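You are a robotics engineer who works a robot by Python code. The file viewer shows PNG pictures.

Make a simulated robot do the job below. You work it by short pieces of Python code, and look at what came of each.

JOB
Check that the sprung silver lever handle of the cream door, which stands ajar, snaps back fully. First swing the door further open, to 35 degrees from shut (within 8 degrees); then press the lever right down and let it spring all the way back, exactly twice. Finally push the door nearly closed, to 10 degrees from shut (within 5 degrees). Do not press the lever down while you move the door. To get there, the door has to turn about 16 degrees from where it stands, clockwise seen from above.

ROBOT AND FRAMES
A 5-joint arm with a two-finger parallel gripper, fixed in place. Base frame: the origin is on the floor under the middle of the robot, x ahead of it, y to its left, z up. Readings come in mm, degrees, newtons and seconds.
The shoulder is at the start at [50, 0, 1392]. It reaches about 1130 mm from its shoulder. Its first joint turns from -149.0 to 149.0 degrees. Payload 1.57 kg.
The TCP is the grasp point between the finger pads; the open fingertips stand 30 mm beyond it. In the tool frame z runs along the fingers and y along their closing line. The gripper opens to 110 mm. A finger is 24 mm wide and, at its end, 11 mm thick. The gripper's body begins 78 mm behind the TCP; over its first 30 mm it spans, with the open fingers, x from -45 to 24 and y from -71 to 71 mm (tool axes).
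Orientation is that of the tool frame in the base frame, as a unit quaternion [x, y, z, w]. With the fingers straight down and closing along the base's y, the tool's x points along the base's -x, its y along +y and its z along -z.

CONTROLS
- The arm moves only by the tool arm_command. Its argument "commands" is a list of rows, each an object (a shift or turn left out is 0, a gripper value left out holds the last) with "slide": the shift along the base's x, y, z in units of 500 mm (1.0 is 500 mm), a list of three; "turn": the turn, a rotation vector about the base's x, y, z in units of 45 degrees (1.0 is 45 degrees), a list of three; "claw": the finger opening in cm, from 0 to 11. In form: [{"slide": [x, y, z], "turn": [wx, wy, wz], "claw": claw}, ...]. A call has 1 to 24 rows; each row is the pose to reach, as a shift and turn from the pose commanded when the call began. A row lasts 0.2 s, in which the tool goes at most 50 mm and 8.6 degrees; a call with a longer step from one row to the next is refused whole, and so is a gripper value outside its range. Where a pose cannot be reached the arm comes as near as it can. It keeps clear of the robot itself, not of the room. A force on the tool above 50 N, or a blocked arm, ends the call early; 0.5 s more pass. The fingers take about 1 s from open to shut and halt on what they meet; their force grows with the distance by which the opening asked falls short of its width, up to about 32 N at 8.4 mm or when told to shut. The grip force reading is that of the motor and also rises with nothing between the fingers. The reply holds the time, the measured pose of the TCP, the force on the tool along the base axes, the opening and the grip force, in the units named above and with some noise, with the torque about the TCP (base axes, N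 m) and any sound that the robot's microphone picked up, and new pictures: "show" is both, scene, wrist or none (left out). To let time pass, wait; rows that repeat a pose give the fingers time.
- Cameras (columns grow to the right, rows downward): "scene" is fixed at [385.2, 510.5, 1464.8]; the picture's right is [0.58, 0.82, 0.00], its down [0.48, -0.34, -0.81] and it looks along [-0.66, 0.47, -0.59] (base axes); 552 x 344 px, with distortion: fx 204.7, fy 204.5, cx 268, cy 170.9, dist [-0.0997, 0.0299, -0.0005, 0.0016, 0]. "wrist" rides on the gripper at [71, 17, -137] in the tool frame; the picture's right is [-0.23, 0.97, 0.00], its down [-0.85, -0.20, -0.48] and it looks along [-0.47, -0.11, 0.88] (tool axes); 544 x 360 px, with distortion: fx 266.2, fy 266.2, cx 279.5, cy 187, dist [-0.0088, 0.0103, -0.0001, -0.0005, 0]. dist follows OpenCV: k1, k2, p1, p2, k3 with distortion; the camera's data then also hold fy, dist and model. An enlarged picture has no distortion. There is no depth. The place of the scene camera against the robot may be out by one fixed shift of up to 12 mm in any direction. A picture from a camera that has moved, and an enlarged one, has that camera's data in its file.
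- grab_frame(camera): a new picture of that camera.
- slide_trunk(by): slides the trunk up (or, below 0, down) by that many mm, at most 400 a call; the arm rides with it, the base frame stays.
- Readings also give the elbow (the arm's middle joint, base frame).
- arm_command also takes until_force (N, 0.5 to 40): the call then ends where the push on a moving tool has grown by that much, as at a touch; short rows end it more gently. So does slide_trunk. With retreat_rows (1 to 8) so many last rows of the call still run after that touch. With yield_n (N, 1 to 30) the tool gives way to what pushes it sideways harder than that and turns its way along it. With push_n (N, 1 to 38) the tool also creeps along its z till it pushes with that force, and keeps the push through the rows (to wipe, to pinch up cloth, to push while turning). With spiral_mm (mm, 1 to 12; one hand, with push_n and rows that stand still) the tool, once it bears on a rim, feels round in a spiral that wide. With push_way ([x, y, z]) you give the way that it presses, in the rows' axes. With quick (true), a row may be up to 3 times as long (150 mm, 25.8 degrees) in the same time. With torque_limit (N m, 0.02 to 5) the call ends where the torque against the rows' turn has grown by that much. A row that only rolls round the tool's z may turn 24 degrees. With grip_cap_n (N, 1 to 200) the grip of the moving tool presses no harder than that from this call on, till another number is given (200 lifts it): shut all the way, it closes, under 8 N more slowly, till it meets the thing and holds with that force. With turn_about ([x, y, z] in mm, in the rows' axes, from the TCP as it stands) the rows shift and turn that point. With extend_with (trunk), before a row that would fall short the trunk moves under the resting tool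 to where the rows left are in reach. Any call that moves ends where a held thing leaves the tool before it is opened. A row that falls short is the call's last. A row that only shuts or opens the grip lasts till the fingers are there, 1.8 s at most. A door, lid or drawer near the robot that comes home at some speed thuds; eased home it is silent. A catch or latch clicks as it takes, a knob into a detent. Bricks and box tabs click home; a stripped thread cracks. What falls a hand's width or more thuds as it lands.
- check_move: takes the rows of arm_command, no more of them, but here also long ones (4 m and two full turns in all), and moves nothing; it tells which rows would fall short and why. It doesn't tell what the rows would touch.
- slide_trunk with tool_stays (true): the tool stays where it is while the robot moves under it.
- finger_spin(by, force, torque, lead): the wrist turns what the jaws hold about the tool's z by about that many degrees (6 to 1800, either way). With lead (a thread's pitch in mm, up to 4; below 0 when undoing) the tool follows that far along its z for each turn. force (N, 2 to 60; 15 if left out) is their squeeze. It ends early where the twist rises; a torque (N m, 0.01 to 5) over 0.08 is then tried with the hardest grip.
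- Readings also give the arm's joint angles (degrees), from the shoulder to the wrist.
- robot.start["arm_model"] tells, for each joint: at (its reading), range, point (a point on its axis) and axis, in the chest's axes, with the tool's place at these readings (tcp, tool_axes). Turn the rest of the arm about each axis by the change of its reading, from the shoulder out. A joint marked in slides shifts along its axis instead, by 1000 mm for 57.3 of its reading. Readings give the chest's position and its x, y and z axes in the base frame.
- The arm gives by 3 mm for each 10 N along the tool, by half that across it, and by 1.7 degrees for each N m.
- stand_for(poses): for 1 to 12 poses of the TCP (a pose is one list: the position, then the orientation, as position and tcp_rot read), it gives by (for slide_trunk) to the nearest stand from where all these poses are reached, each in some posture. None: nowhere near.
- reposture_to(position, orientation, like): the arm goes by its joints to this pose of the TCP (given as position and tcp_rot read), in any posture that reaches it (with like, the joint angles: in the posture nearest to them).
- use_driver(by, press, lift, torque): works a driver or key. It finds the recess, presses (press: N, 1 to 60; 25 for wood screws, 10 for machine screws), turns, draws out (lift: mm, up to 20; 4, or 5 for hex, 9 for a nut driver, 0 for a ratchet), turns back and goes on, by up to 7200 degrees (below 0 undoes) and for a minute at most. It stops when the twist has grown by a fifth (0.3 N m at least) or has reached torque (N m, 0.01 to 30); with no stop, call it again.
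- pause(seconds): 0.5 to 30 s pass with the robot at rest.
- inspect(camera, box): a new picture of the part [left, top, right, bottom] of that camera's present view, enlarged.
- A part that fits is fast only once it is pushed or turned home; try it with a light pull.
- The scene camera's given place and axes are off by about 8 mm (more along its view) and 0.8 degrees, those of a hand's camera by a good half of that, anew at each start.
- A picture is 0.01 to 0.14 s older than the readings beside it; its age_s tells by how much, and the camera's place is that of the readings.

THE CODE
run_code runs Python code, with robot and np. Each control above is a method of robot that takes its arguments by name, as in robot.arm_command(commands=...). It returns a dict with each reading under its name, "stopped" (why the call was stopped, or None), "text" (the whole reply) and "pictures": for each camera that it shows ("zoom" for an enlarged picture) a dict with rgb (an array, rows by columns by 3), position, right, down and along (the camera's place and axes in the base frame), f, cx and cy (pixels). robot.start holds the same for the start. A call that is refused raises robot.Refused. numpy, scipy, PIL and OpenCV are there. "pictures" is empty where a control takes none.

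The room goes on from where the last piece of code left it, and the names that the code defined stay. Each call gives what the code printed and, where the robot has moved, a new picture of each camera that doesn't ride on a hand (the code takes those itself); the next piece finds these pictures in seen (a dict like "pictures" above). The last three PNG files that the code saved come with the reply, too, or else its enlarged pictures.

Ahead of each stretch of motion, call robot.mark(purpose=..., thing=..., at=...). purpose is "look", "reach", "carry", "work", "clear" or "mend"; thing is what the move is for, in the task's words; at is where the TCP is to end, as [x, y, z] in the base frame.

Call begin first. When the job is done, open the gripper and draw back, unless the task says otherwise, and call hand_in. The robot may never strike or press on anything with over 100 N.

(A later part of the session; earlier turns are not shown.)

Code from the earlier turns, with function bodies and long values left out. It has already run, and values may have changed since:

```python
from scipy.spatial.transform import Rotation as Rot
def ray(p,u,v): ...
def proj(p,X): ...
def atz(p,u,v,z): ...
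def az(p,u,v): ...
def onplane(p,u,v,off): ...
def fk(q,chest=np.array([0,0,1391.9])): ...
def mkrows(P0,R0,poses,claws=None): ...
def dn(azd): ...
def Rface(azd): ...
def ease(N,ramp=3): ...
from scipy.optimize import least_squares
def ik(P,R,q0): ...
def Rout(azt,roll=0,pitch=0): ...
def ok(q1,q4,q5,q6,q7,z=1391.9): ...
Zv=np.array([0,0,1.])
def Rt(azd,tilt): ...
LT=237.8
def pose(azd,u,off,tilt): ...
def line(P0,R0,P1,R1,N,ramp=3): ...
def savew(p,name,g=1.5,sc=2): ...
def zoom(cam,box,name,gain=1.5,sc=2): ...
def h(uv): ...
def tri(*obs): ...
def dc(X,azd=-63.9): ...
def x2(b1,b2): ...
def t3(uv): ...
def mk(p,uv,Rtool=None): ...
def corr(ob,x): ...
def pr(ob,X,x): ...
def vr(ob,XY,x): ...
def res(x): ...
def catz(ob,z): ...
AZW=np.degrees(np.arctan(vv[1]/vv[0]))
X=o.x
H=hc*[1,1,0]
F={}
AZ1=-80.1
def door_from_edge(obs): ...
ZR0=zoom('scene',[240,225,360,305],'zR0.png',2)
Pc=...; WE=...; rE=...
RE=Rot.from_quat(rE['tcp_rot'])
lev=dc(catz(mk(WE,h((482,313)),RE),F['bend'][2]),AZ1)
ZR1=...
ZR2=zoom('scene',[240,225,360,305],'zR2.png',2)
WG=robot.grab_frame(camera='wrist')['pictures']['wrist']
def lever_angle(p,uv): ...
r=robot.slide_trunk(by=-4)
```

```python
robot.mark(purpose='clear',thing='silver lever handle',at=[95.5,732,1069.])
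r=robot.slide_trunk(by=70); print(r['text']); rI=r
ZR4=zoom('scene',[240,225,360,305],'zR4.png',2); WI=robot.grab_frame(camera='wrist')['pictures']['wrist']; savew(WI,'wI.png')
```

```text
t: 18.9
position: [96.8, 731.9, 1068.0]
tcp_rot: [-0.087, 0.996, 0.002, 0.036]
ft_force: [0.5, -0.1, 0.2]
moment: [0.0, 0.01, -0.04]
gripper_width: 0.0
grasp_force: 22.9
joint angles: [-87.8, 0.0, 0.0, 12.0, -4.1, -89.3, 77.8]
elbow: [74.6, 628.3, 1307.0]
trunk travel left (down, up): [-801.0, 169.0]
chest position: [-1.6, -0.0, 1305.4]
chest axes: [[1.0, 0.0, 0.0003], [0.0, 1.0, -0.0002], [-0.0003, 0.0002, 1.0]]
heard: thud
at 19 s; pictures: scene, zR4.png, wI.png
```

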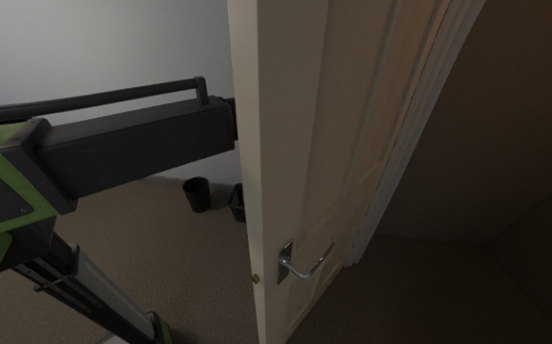

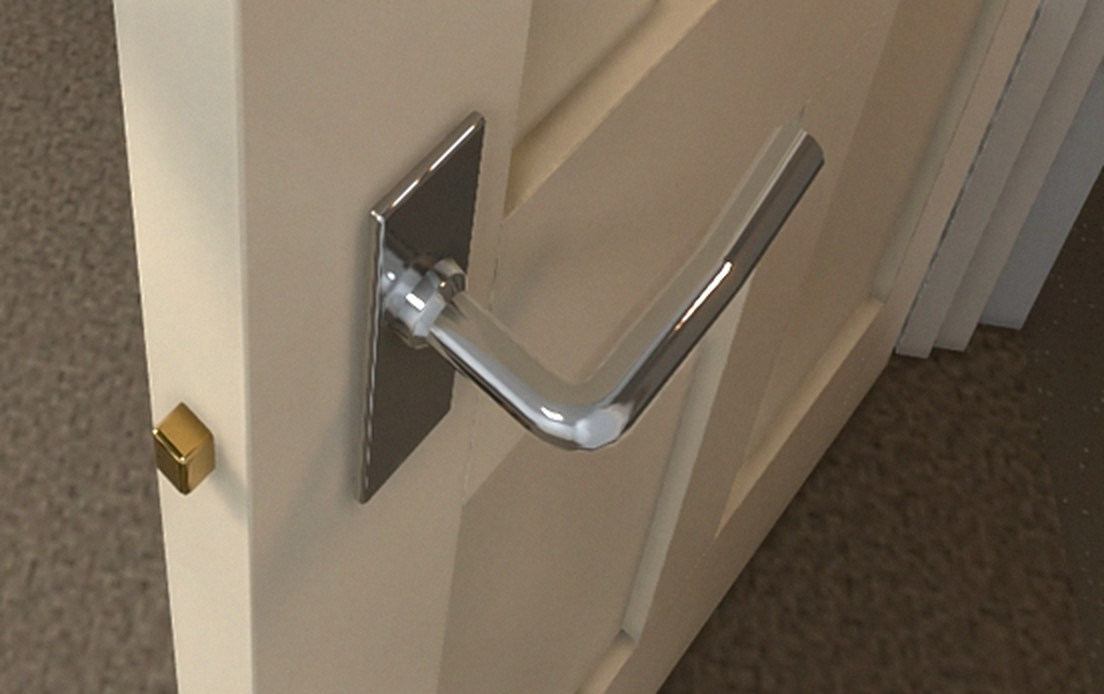

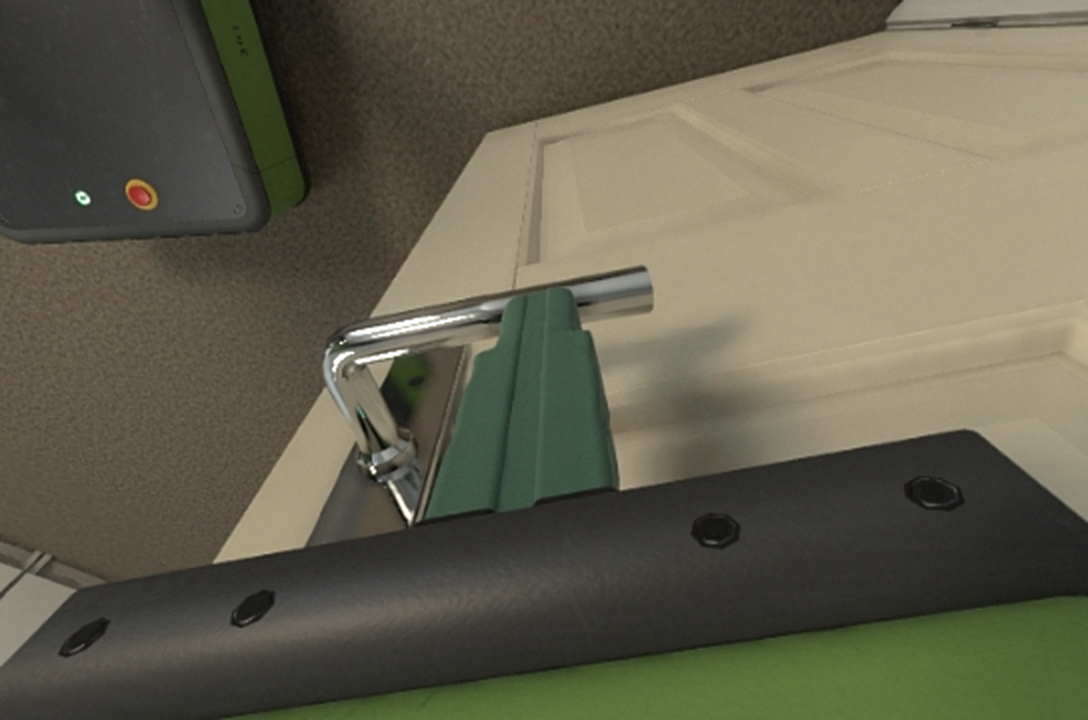

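```python
print(lever_angle(ZR4,(802,145)))
robot.mark(purpose='work',thing='silver lever handle',at=[95.5,732,1000.])
r=robot.slide_trunk(by=-69); print(r['text']); rJ=r
ZR5=zoom('scene',[240,225,360,305],'zR5.png',2)
```

```text
[  1.47 -93.43]
t: 20.2
position: [96.1, 730.9, 1000.1]
tcp_rot: [-0.086, 0.996, 0.001, 0.037]
ft_force: [-0.5, 1.4, 15.3]
moment: [-0.1, -0.1, -0.02]
gripper_width: 0.0
grasp_force: 23.2
joint angles: [-87.8, 0.0, 0.0, 12.1, -4.2, -89.4, 77.8]
elbow: [75.4, 630.9, 1236.9]
trunk travel left (down, up): [-732.0, 238.0]
chest position: [-1.3, -1.5, 1236.6]
chest axes: [[1.0, 0.0, 0.0004], [0.0, 1.0, 0.0013], [-0.0004, -0.0013, 1.0]]
at 20 s; pictures: scene, zR5.png
```

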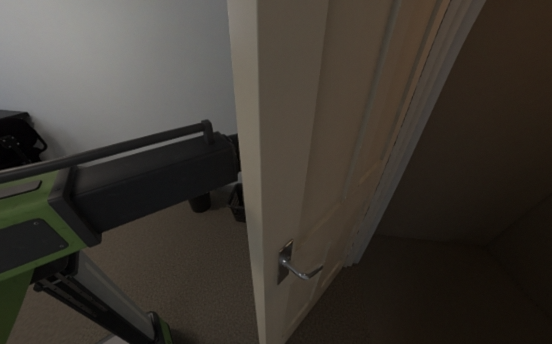

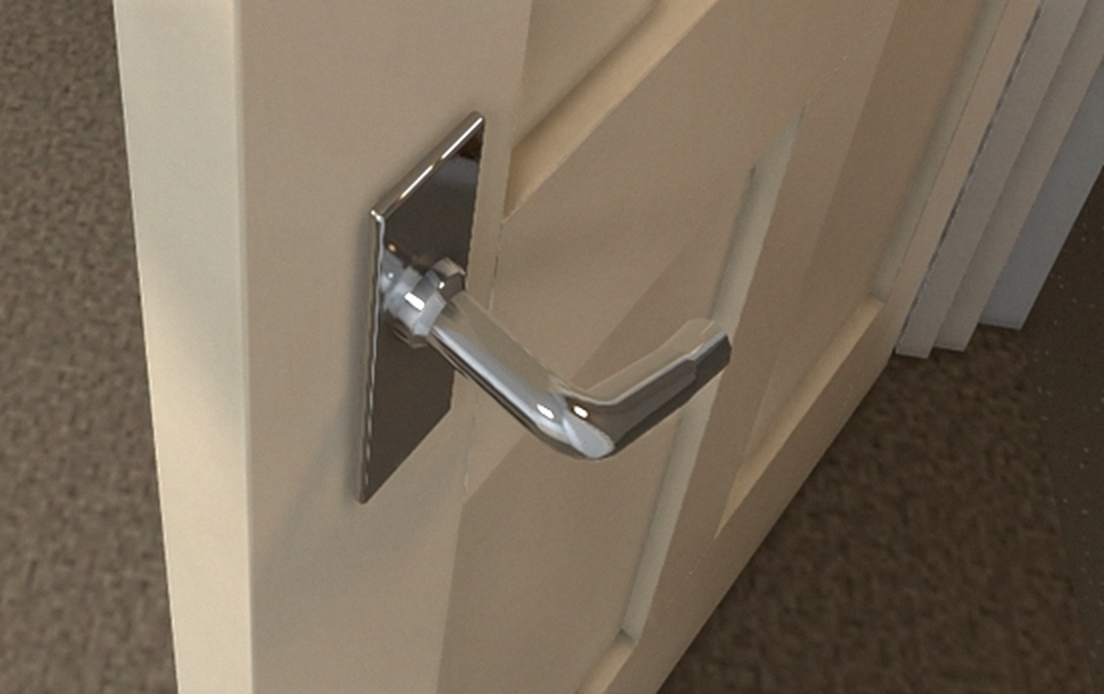

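```python
robot.mark(purpose='clear',thing='silver lever handle',at=[96,732,1095.])
r=robot.slide_trunk(by=96); print(r['text']); rK=r
ZR6=zoom('scene',[240,225,360,305],'zR6.png',2); WK=robot.grab_frame(camera='wrist')['pictures']['wrist']; savew(WK,'wK.png')
```

```text
t: 21.8
position: [94.4, 731.3, 1095.6]
tcp_rot: [-0.087, 0.996, 0.001, 0.036]
ft_force: [0.4, 0.0, 0.6]
moment: [0.0, 0.01, -0.02]
gripper_width: 0.0
grasp_force: 23.0
joint angles: [-87.8, 0.0, 0.0, 12.0, -4.1, -89.3, 77.8]
elbow: [74.3, 626.0, 1332.2]
trunk travel left (down, up): [-828.0, 142.0]
chest position: [-0.7, 0.6, 1333.6]
chest axes: [[1.0, 0.0, 0.0003], [0.0, 1.0, -0.0002], [-0.0003, 0.0002, 1.0]]
heard: thud
at 22 s; pictures: scene, zR6.png, wK.png
```

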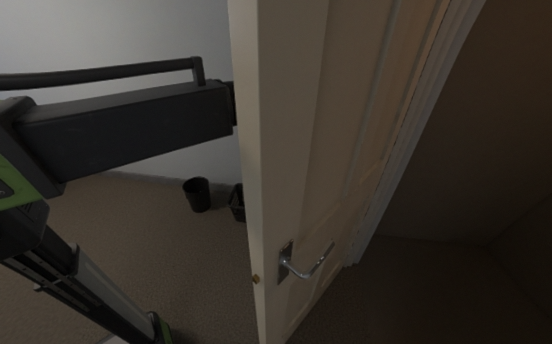

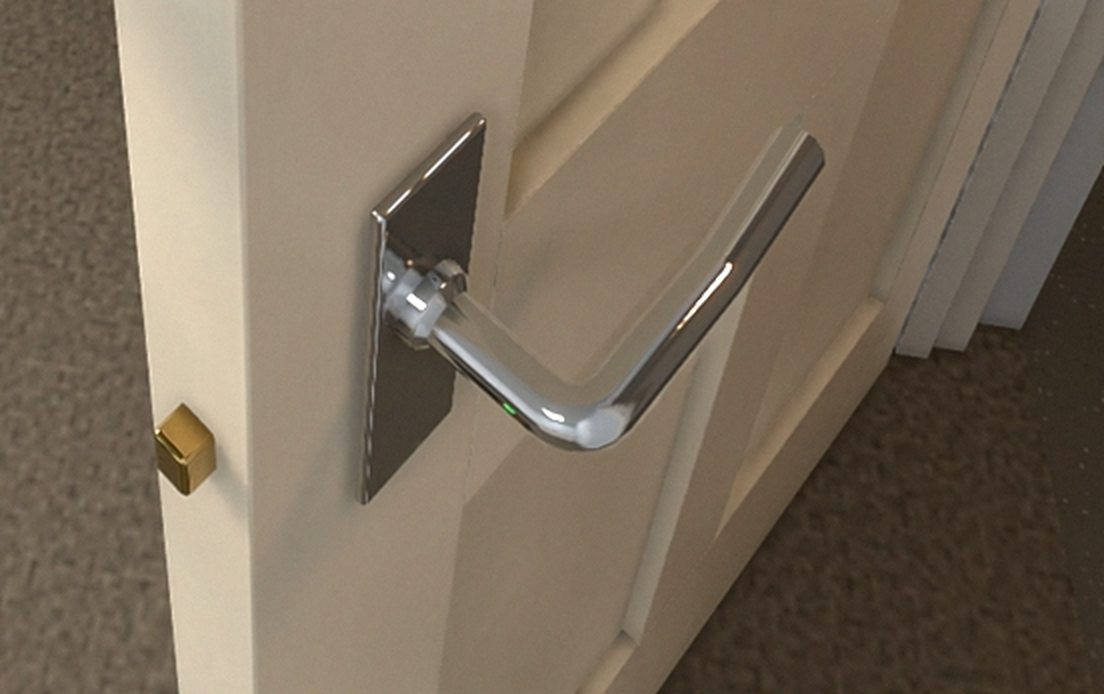

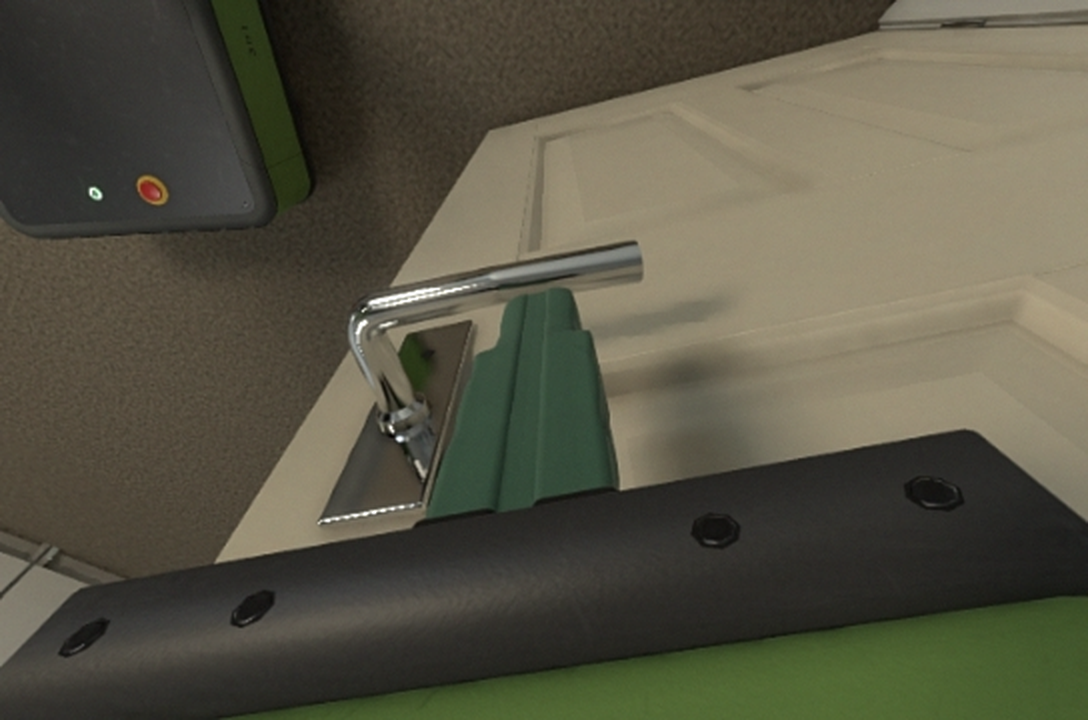

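```python
Pc=np.array([95.3,731.5,1095.6]); Rc=Rot.from_quat(rK['tcp_rot']); WZ=Pc[2]-LT*Rc.apply([0,0,1])[2]
P1,R1=pose(AZ1,700,31,30)
rows1=mkrows(Pc,Rc,line(Pc,Rc,P1,R1,6))
AZ2=-55.2
v=np.array([min(1,(i+.7)/5,(24-i-.3)/9) for i in range(24)]); ts=np.cumsum(v)/v.sum()
poses=[pose(AZ1+(AZ2-AZ1)*t,700,31-5*min(1,t*8),30) for t in ts]
rows2=mkrows(P1,R1,poses)
c=robot.check_move(commands=mkrows(Pc,Rc,line(Pc,Rc,P1,R1,6)+poses[1::2]))['text']; print(c)
if 'fall short' not in c:
    robot.mark(purpose='reach',thing='cream door',at=P1.tolist())
    r=robot.arm_command(commands=rows1); print(r['position'],r['ft_force'],r['stopped'],dc(np.array(r['position']),AZ1)); Pc,Rc=P1,R1
    if not r['stopped'] and np.linalg.norm(np.array(r['position'])-P1)<5:
        robot.mark(purpose='work',thing='cream door',at=poses[-1][0].tolist())
        r=robot.arm_command(commands=rows2,show='both'); print(r['text']); Pc,Rc=poses[-1]
        rL=r; WL=r['pictures']['wrist']; savew(WL,'wL.png'); SL=r['pictures']['scene']; savew(SL,'sL.png')
```

```text
rows 6 max step 19.8 6.85
rows 24 max step 17.5 1.43
rows 18 max step 35.0 6.85
every row is in reach
[131.5, 679.1, 1125.8] [-0.1, -0.2, -0.2] None [ 698.84   31.27 1125.8 ]
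t: 28.7
position: [421.3, 783.9, 1127.4]
tcp_rot: [-0.287, 0.923, 0.075, 0.245]
ft_force: [-0.3, -2.0, -0.2]
moment: [-0.03, 0.01, -0.01]
gripper_width: 0.0
grasp_force: 23.3
joint angles: [-69.2, 0.0, 0.0, 14.1, -18.2, -66.0, 38.6]
elbow: [288.0, 625.4, 1333.7]
joints allow a turn about the tool's z of: [130.0, -210.0]
trunk travel left (down, up): [-828.0, 142.0]
chest position: [-0.4, 0.5, 1333.7]
chest axes: [[1.0, 0.0, 0.0002], [0.0, 1.0, 0.0], [-0.0002, 0.0, 1.0]]
at 29 s; pictures: scene, wL.png, sL.png
```

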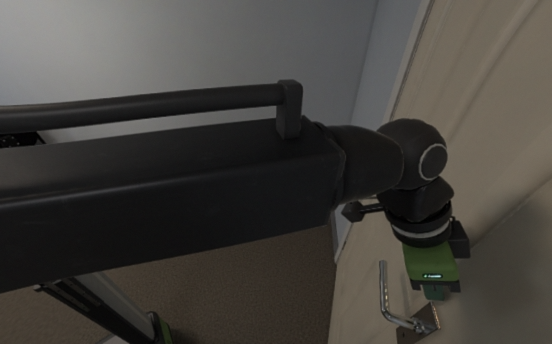

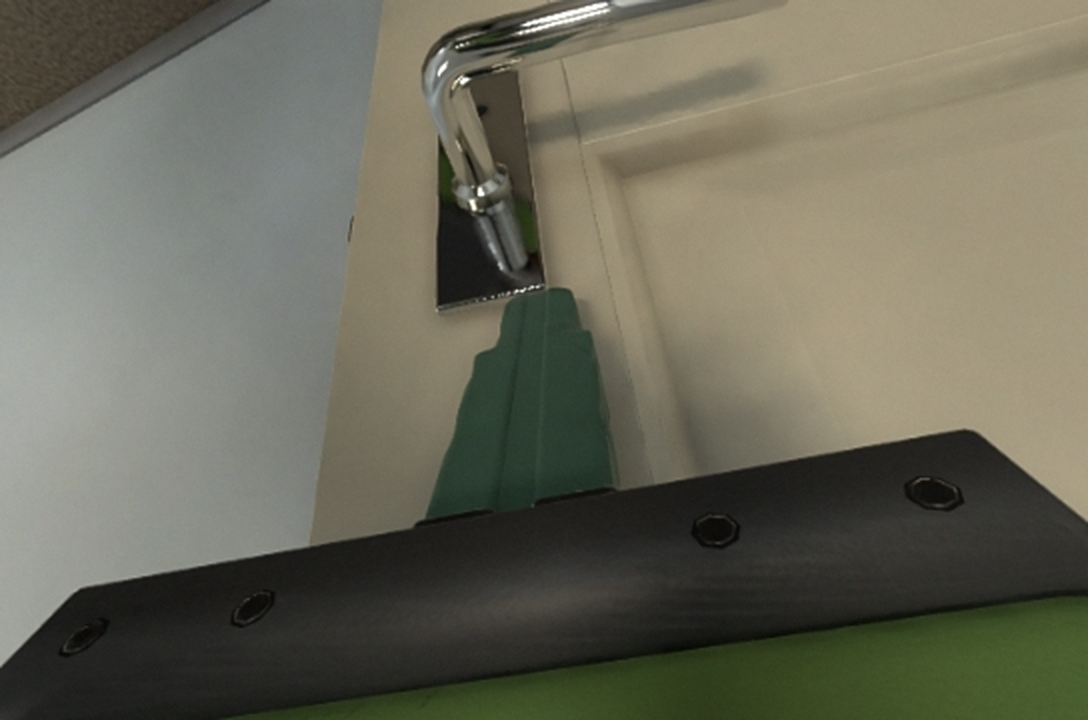

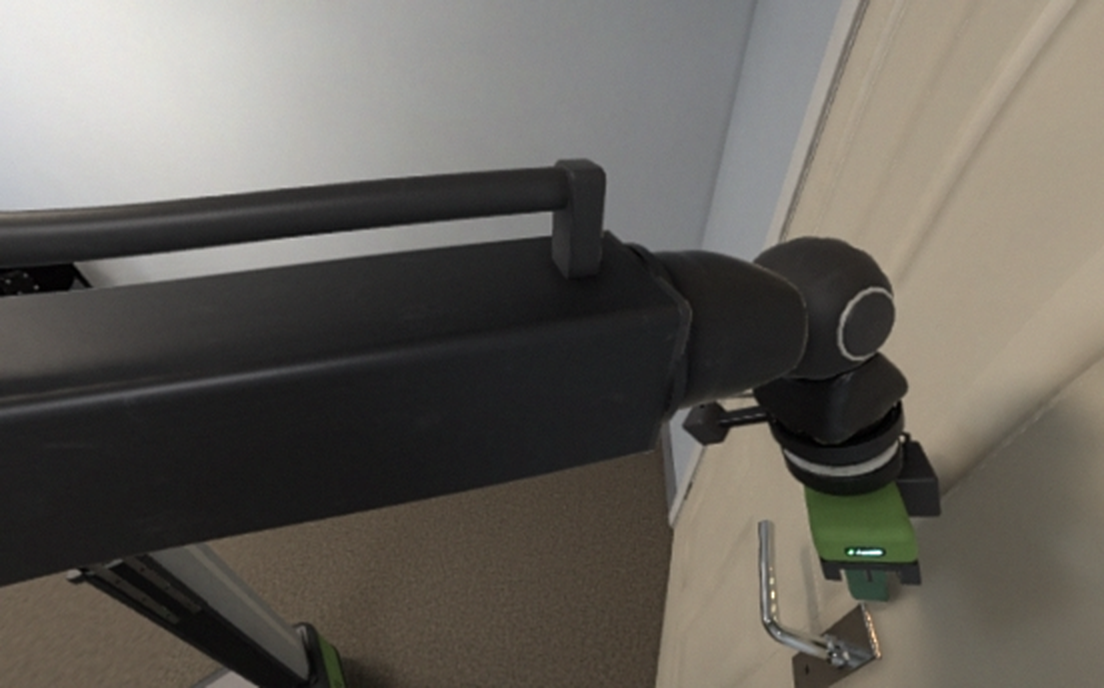

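```python
RL=Rot.from_quat(rL['tcp_rot'])
Xp,e=None,None
obs=[corr(mk(WL,h((437,309)),RL),X),corr(mk(SL,h((876,656))),X)]
A=sum(np.eye(3)-np.outer(r_,r_) for o_,r_ in obs); b=sum((np.eye(3)-np.outer(r_,r_))@o_ for o_,r_ in obs); Xp=np.linalg.solve(A,b); print('plate corner',dc(Xp,AZ2),F['ptn'])
P1,R1=pose(AZ2,700,205,30)
rows=mkrows(Pc,Rc,line(Pc,Rc,P1,R1,7),[0,0,4,8,11,11,11])
c=robot.check_move(commands=rows)['text']; print(c)
if 'fall short' not in c:
    robot.mark(purpose='clear',thing='cream door',at=P1.tolist())
    r=robot.arm_command(commands=rows,show='both'); print(r['text']); Pc,Rc=P1,R1
    rM=r; WM=r['pictures']['wrist']; savew(WM,'wM.png'); SM=r['pictures']['scene']; savew(SM,'sM.png')
```

```text
plate corner [ 739.51    5.37 1078.27] [ 739.24    4.42 1076.08]
rows 7 max step 40.7 0.0
every row is in reach
t: 30.6
position: [272.5, 681.7, 1127.1]
tcp_rot: [-0.29, 0.921, 0.078, 0.249]
ft_force: [0.1, 0.8, 0.2]
moment: [-0.03, 0.06, 0.02]
gripper_width: 110.4
grasp_force: 0.1
joint angles: [-78.5, 0.0, 0.0, 6.0, -22.0, -68.6, 47.8]
elbow: [153.5, 516.4, 1332.7]
joints allow a turn about the tool's z of: [120.0, -220.0]
trunk travel left (down, up): [-828.0, 142.0]
chest position: [-1.4, -0.4, 1332.4]
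chest axes: [[1.0, 0.0, 0.0002], [0.0, 1.0, 0.0], [-0.0002, 0.0, 1.0]]
at 31 s; pictures: scene, wM.png, sM.png
```

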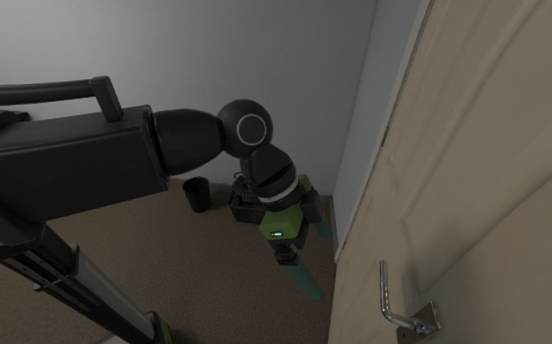

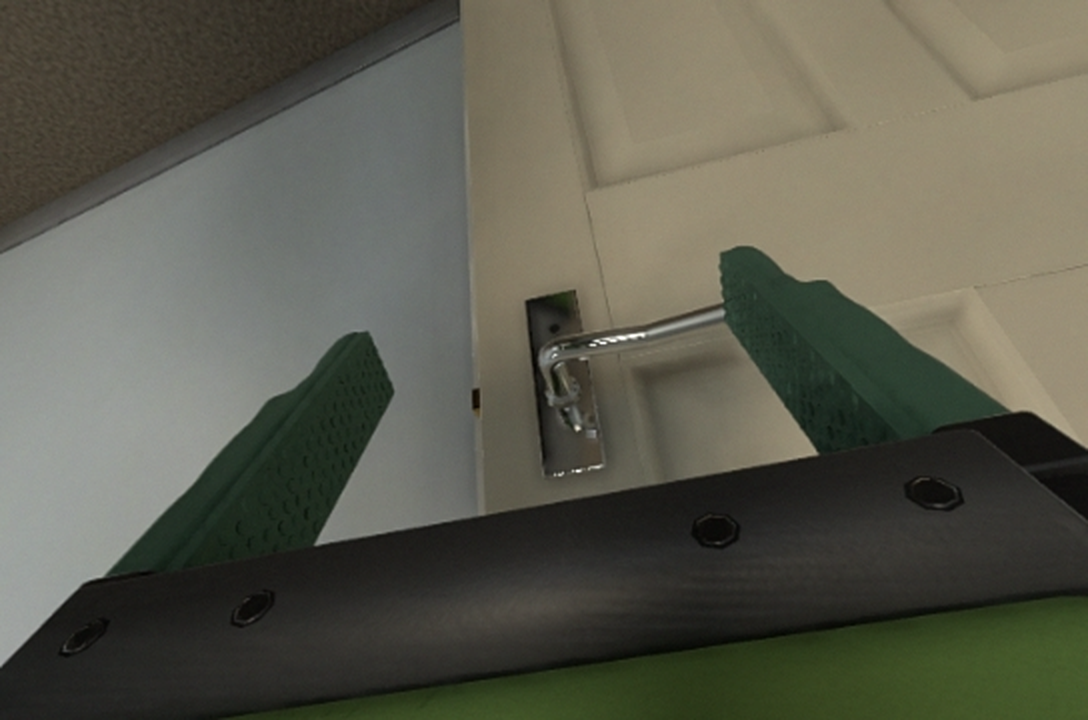

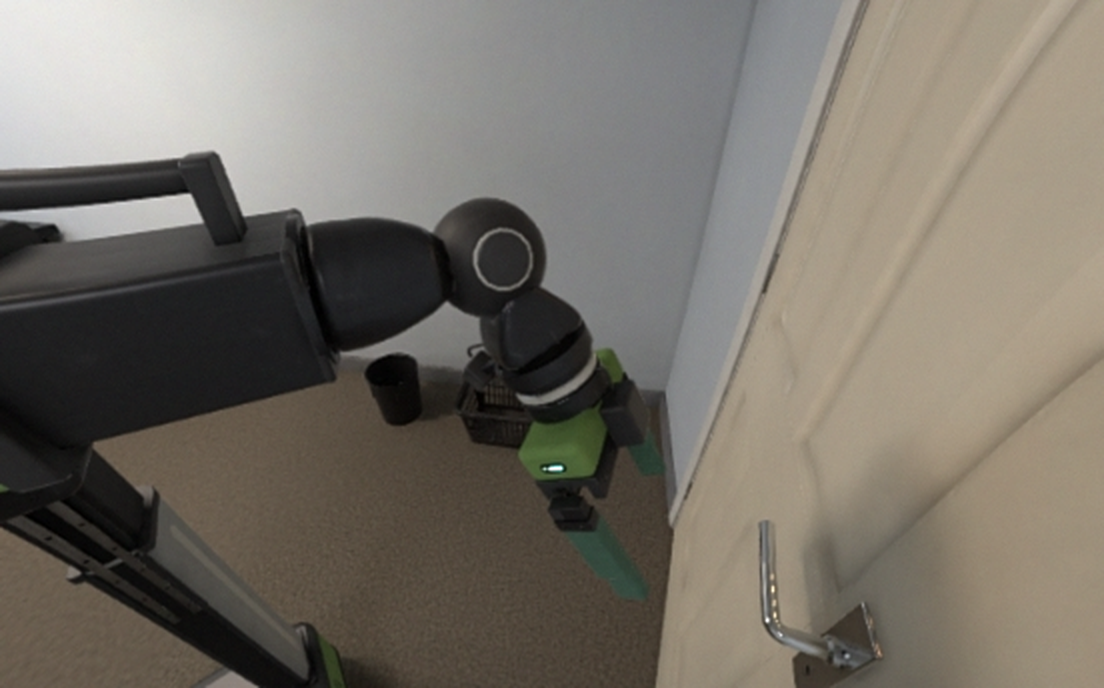

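```python
RM=Rot.from_quat(rM['tcp_rot'])
obs=[corr(mk(WM,h((544,476)),RM),X),corr(mk(SM,h((876,656))),X)]
A=sum(np.eye(3)-np.outer(r_,r_) for o_,r_ in obs); b=sum((np.eye(3)-np.outer(r_,r_))@o_ for o_,r_ in obs); Xp=np.linalg.solve(A,b)
c=dc(Xp,AZ2); a=AZ2-np.degrees((c[1]-F['ptn'][1])/c[0]); print(c,'open',AZW-a)
```

```text
[ 738.97    4.81 1077.67] open 9.953180406771047
at 31 s; pictures: none, as the robot has not moved
```

Request:
hand_in()

```text
Handed in.
```

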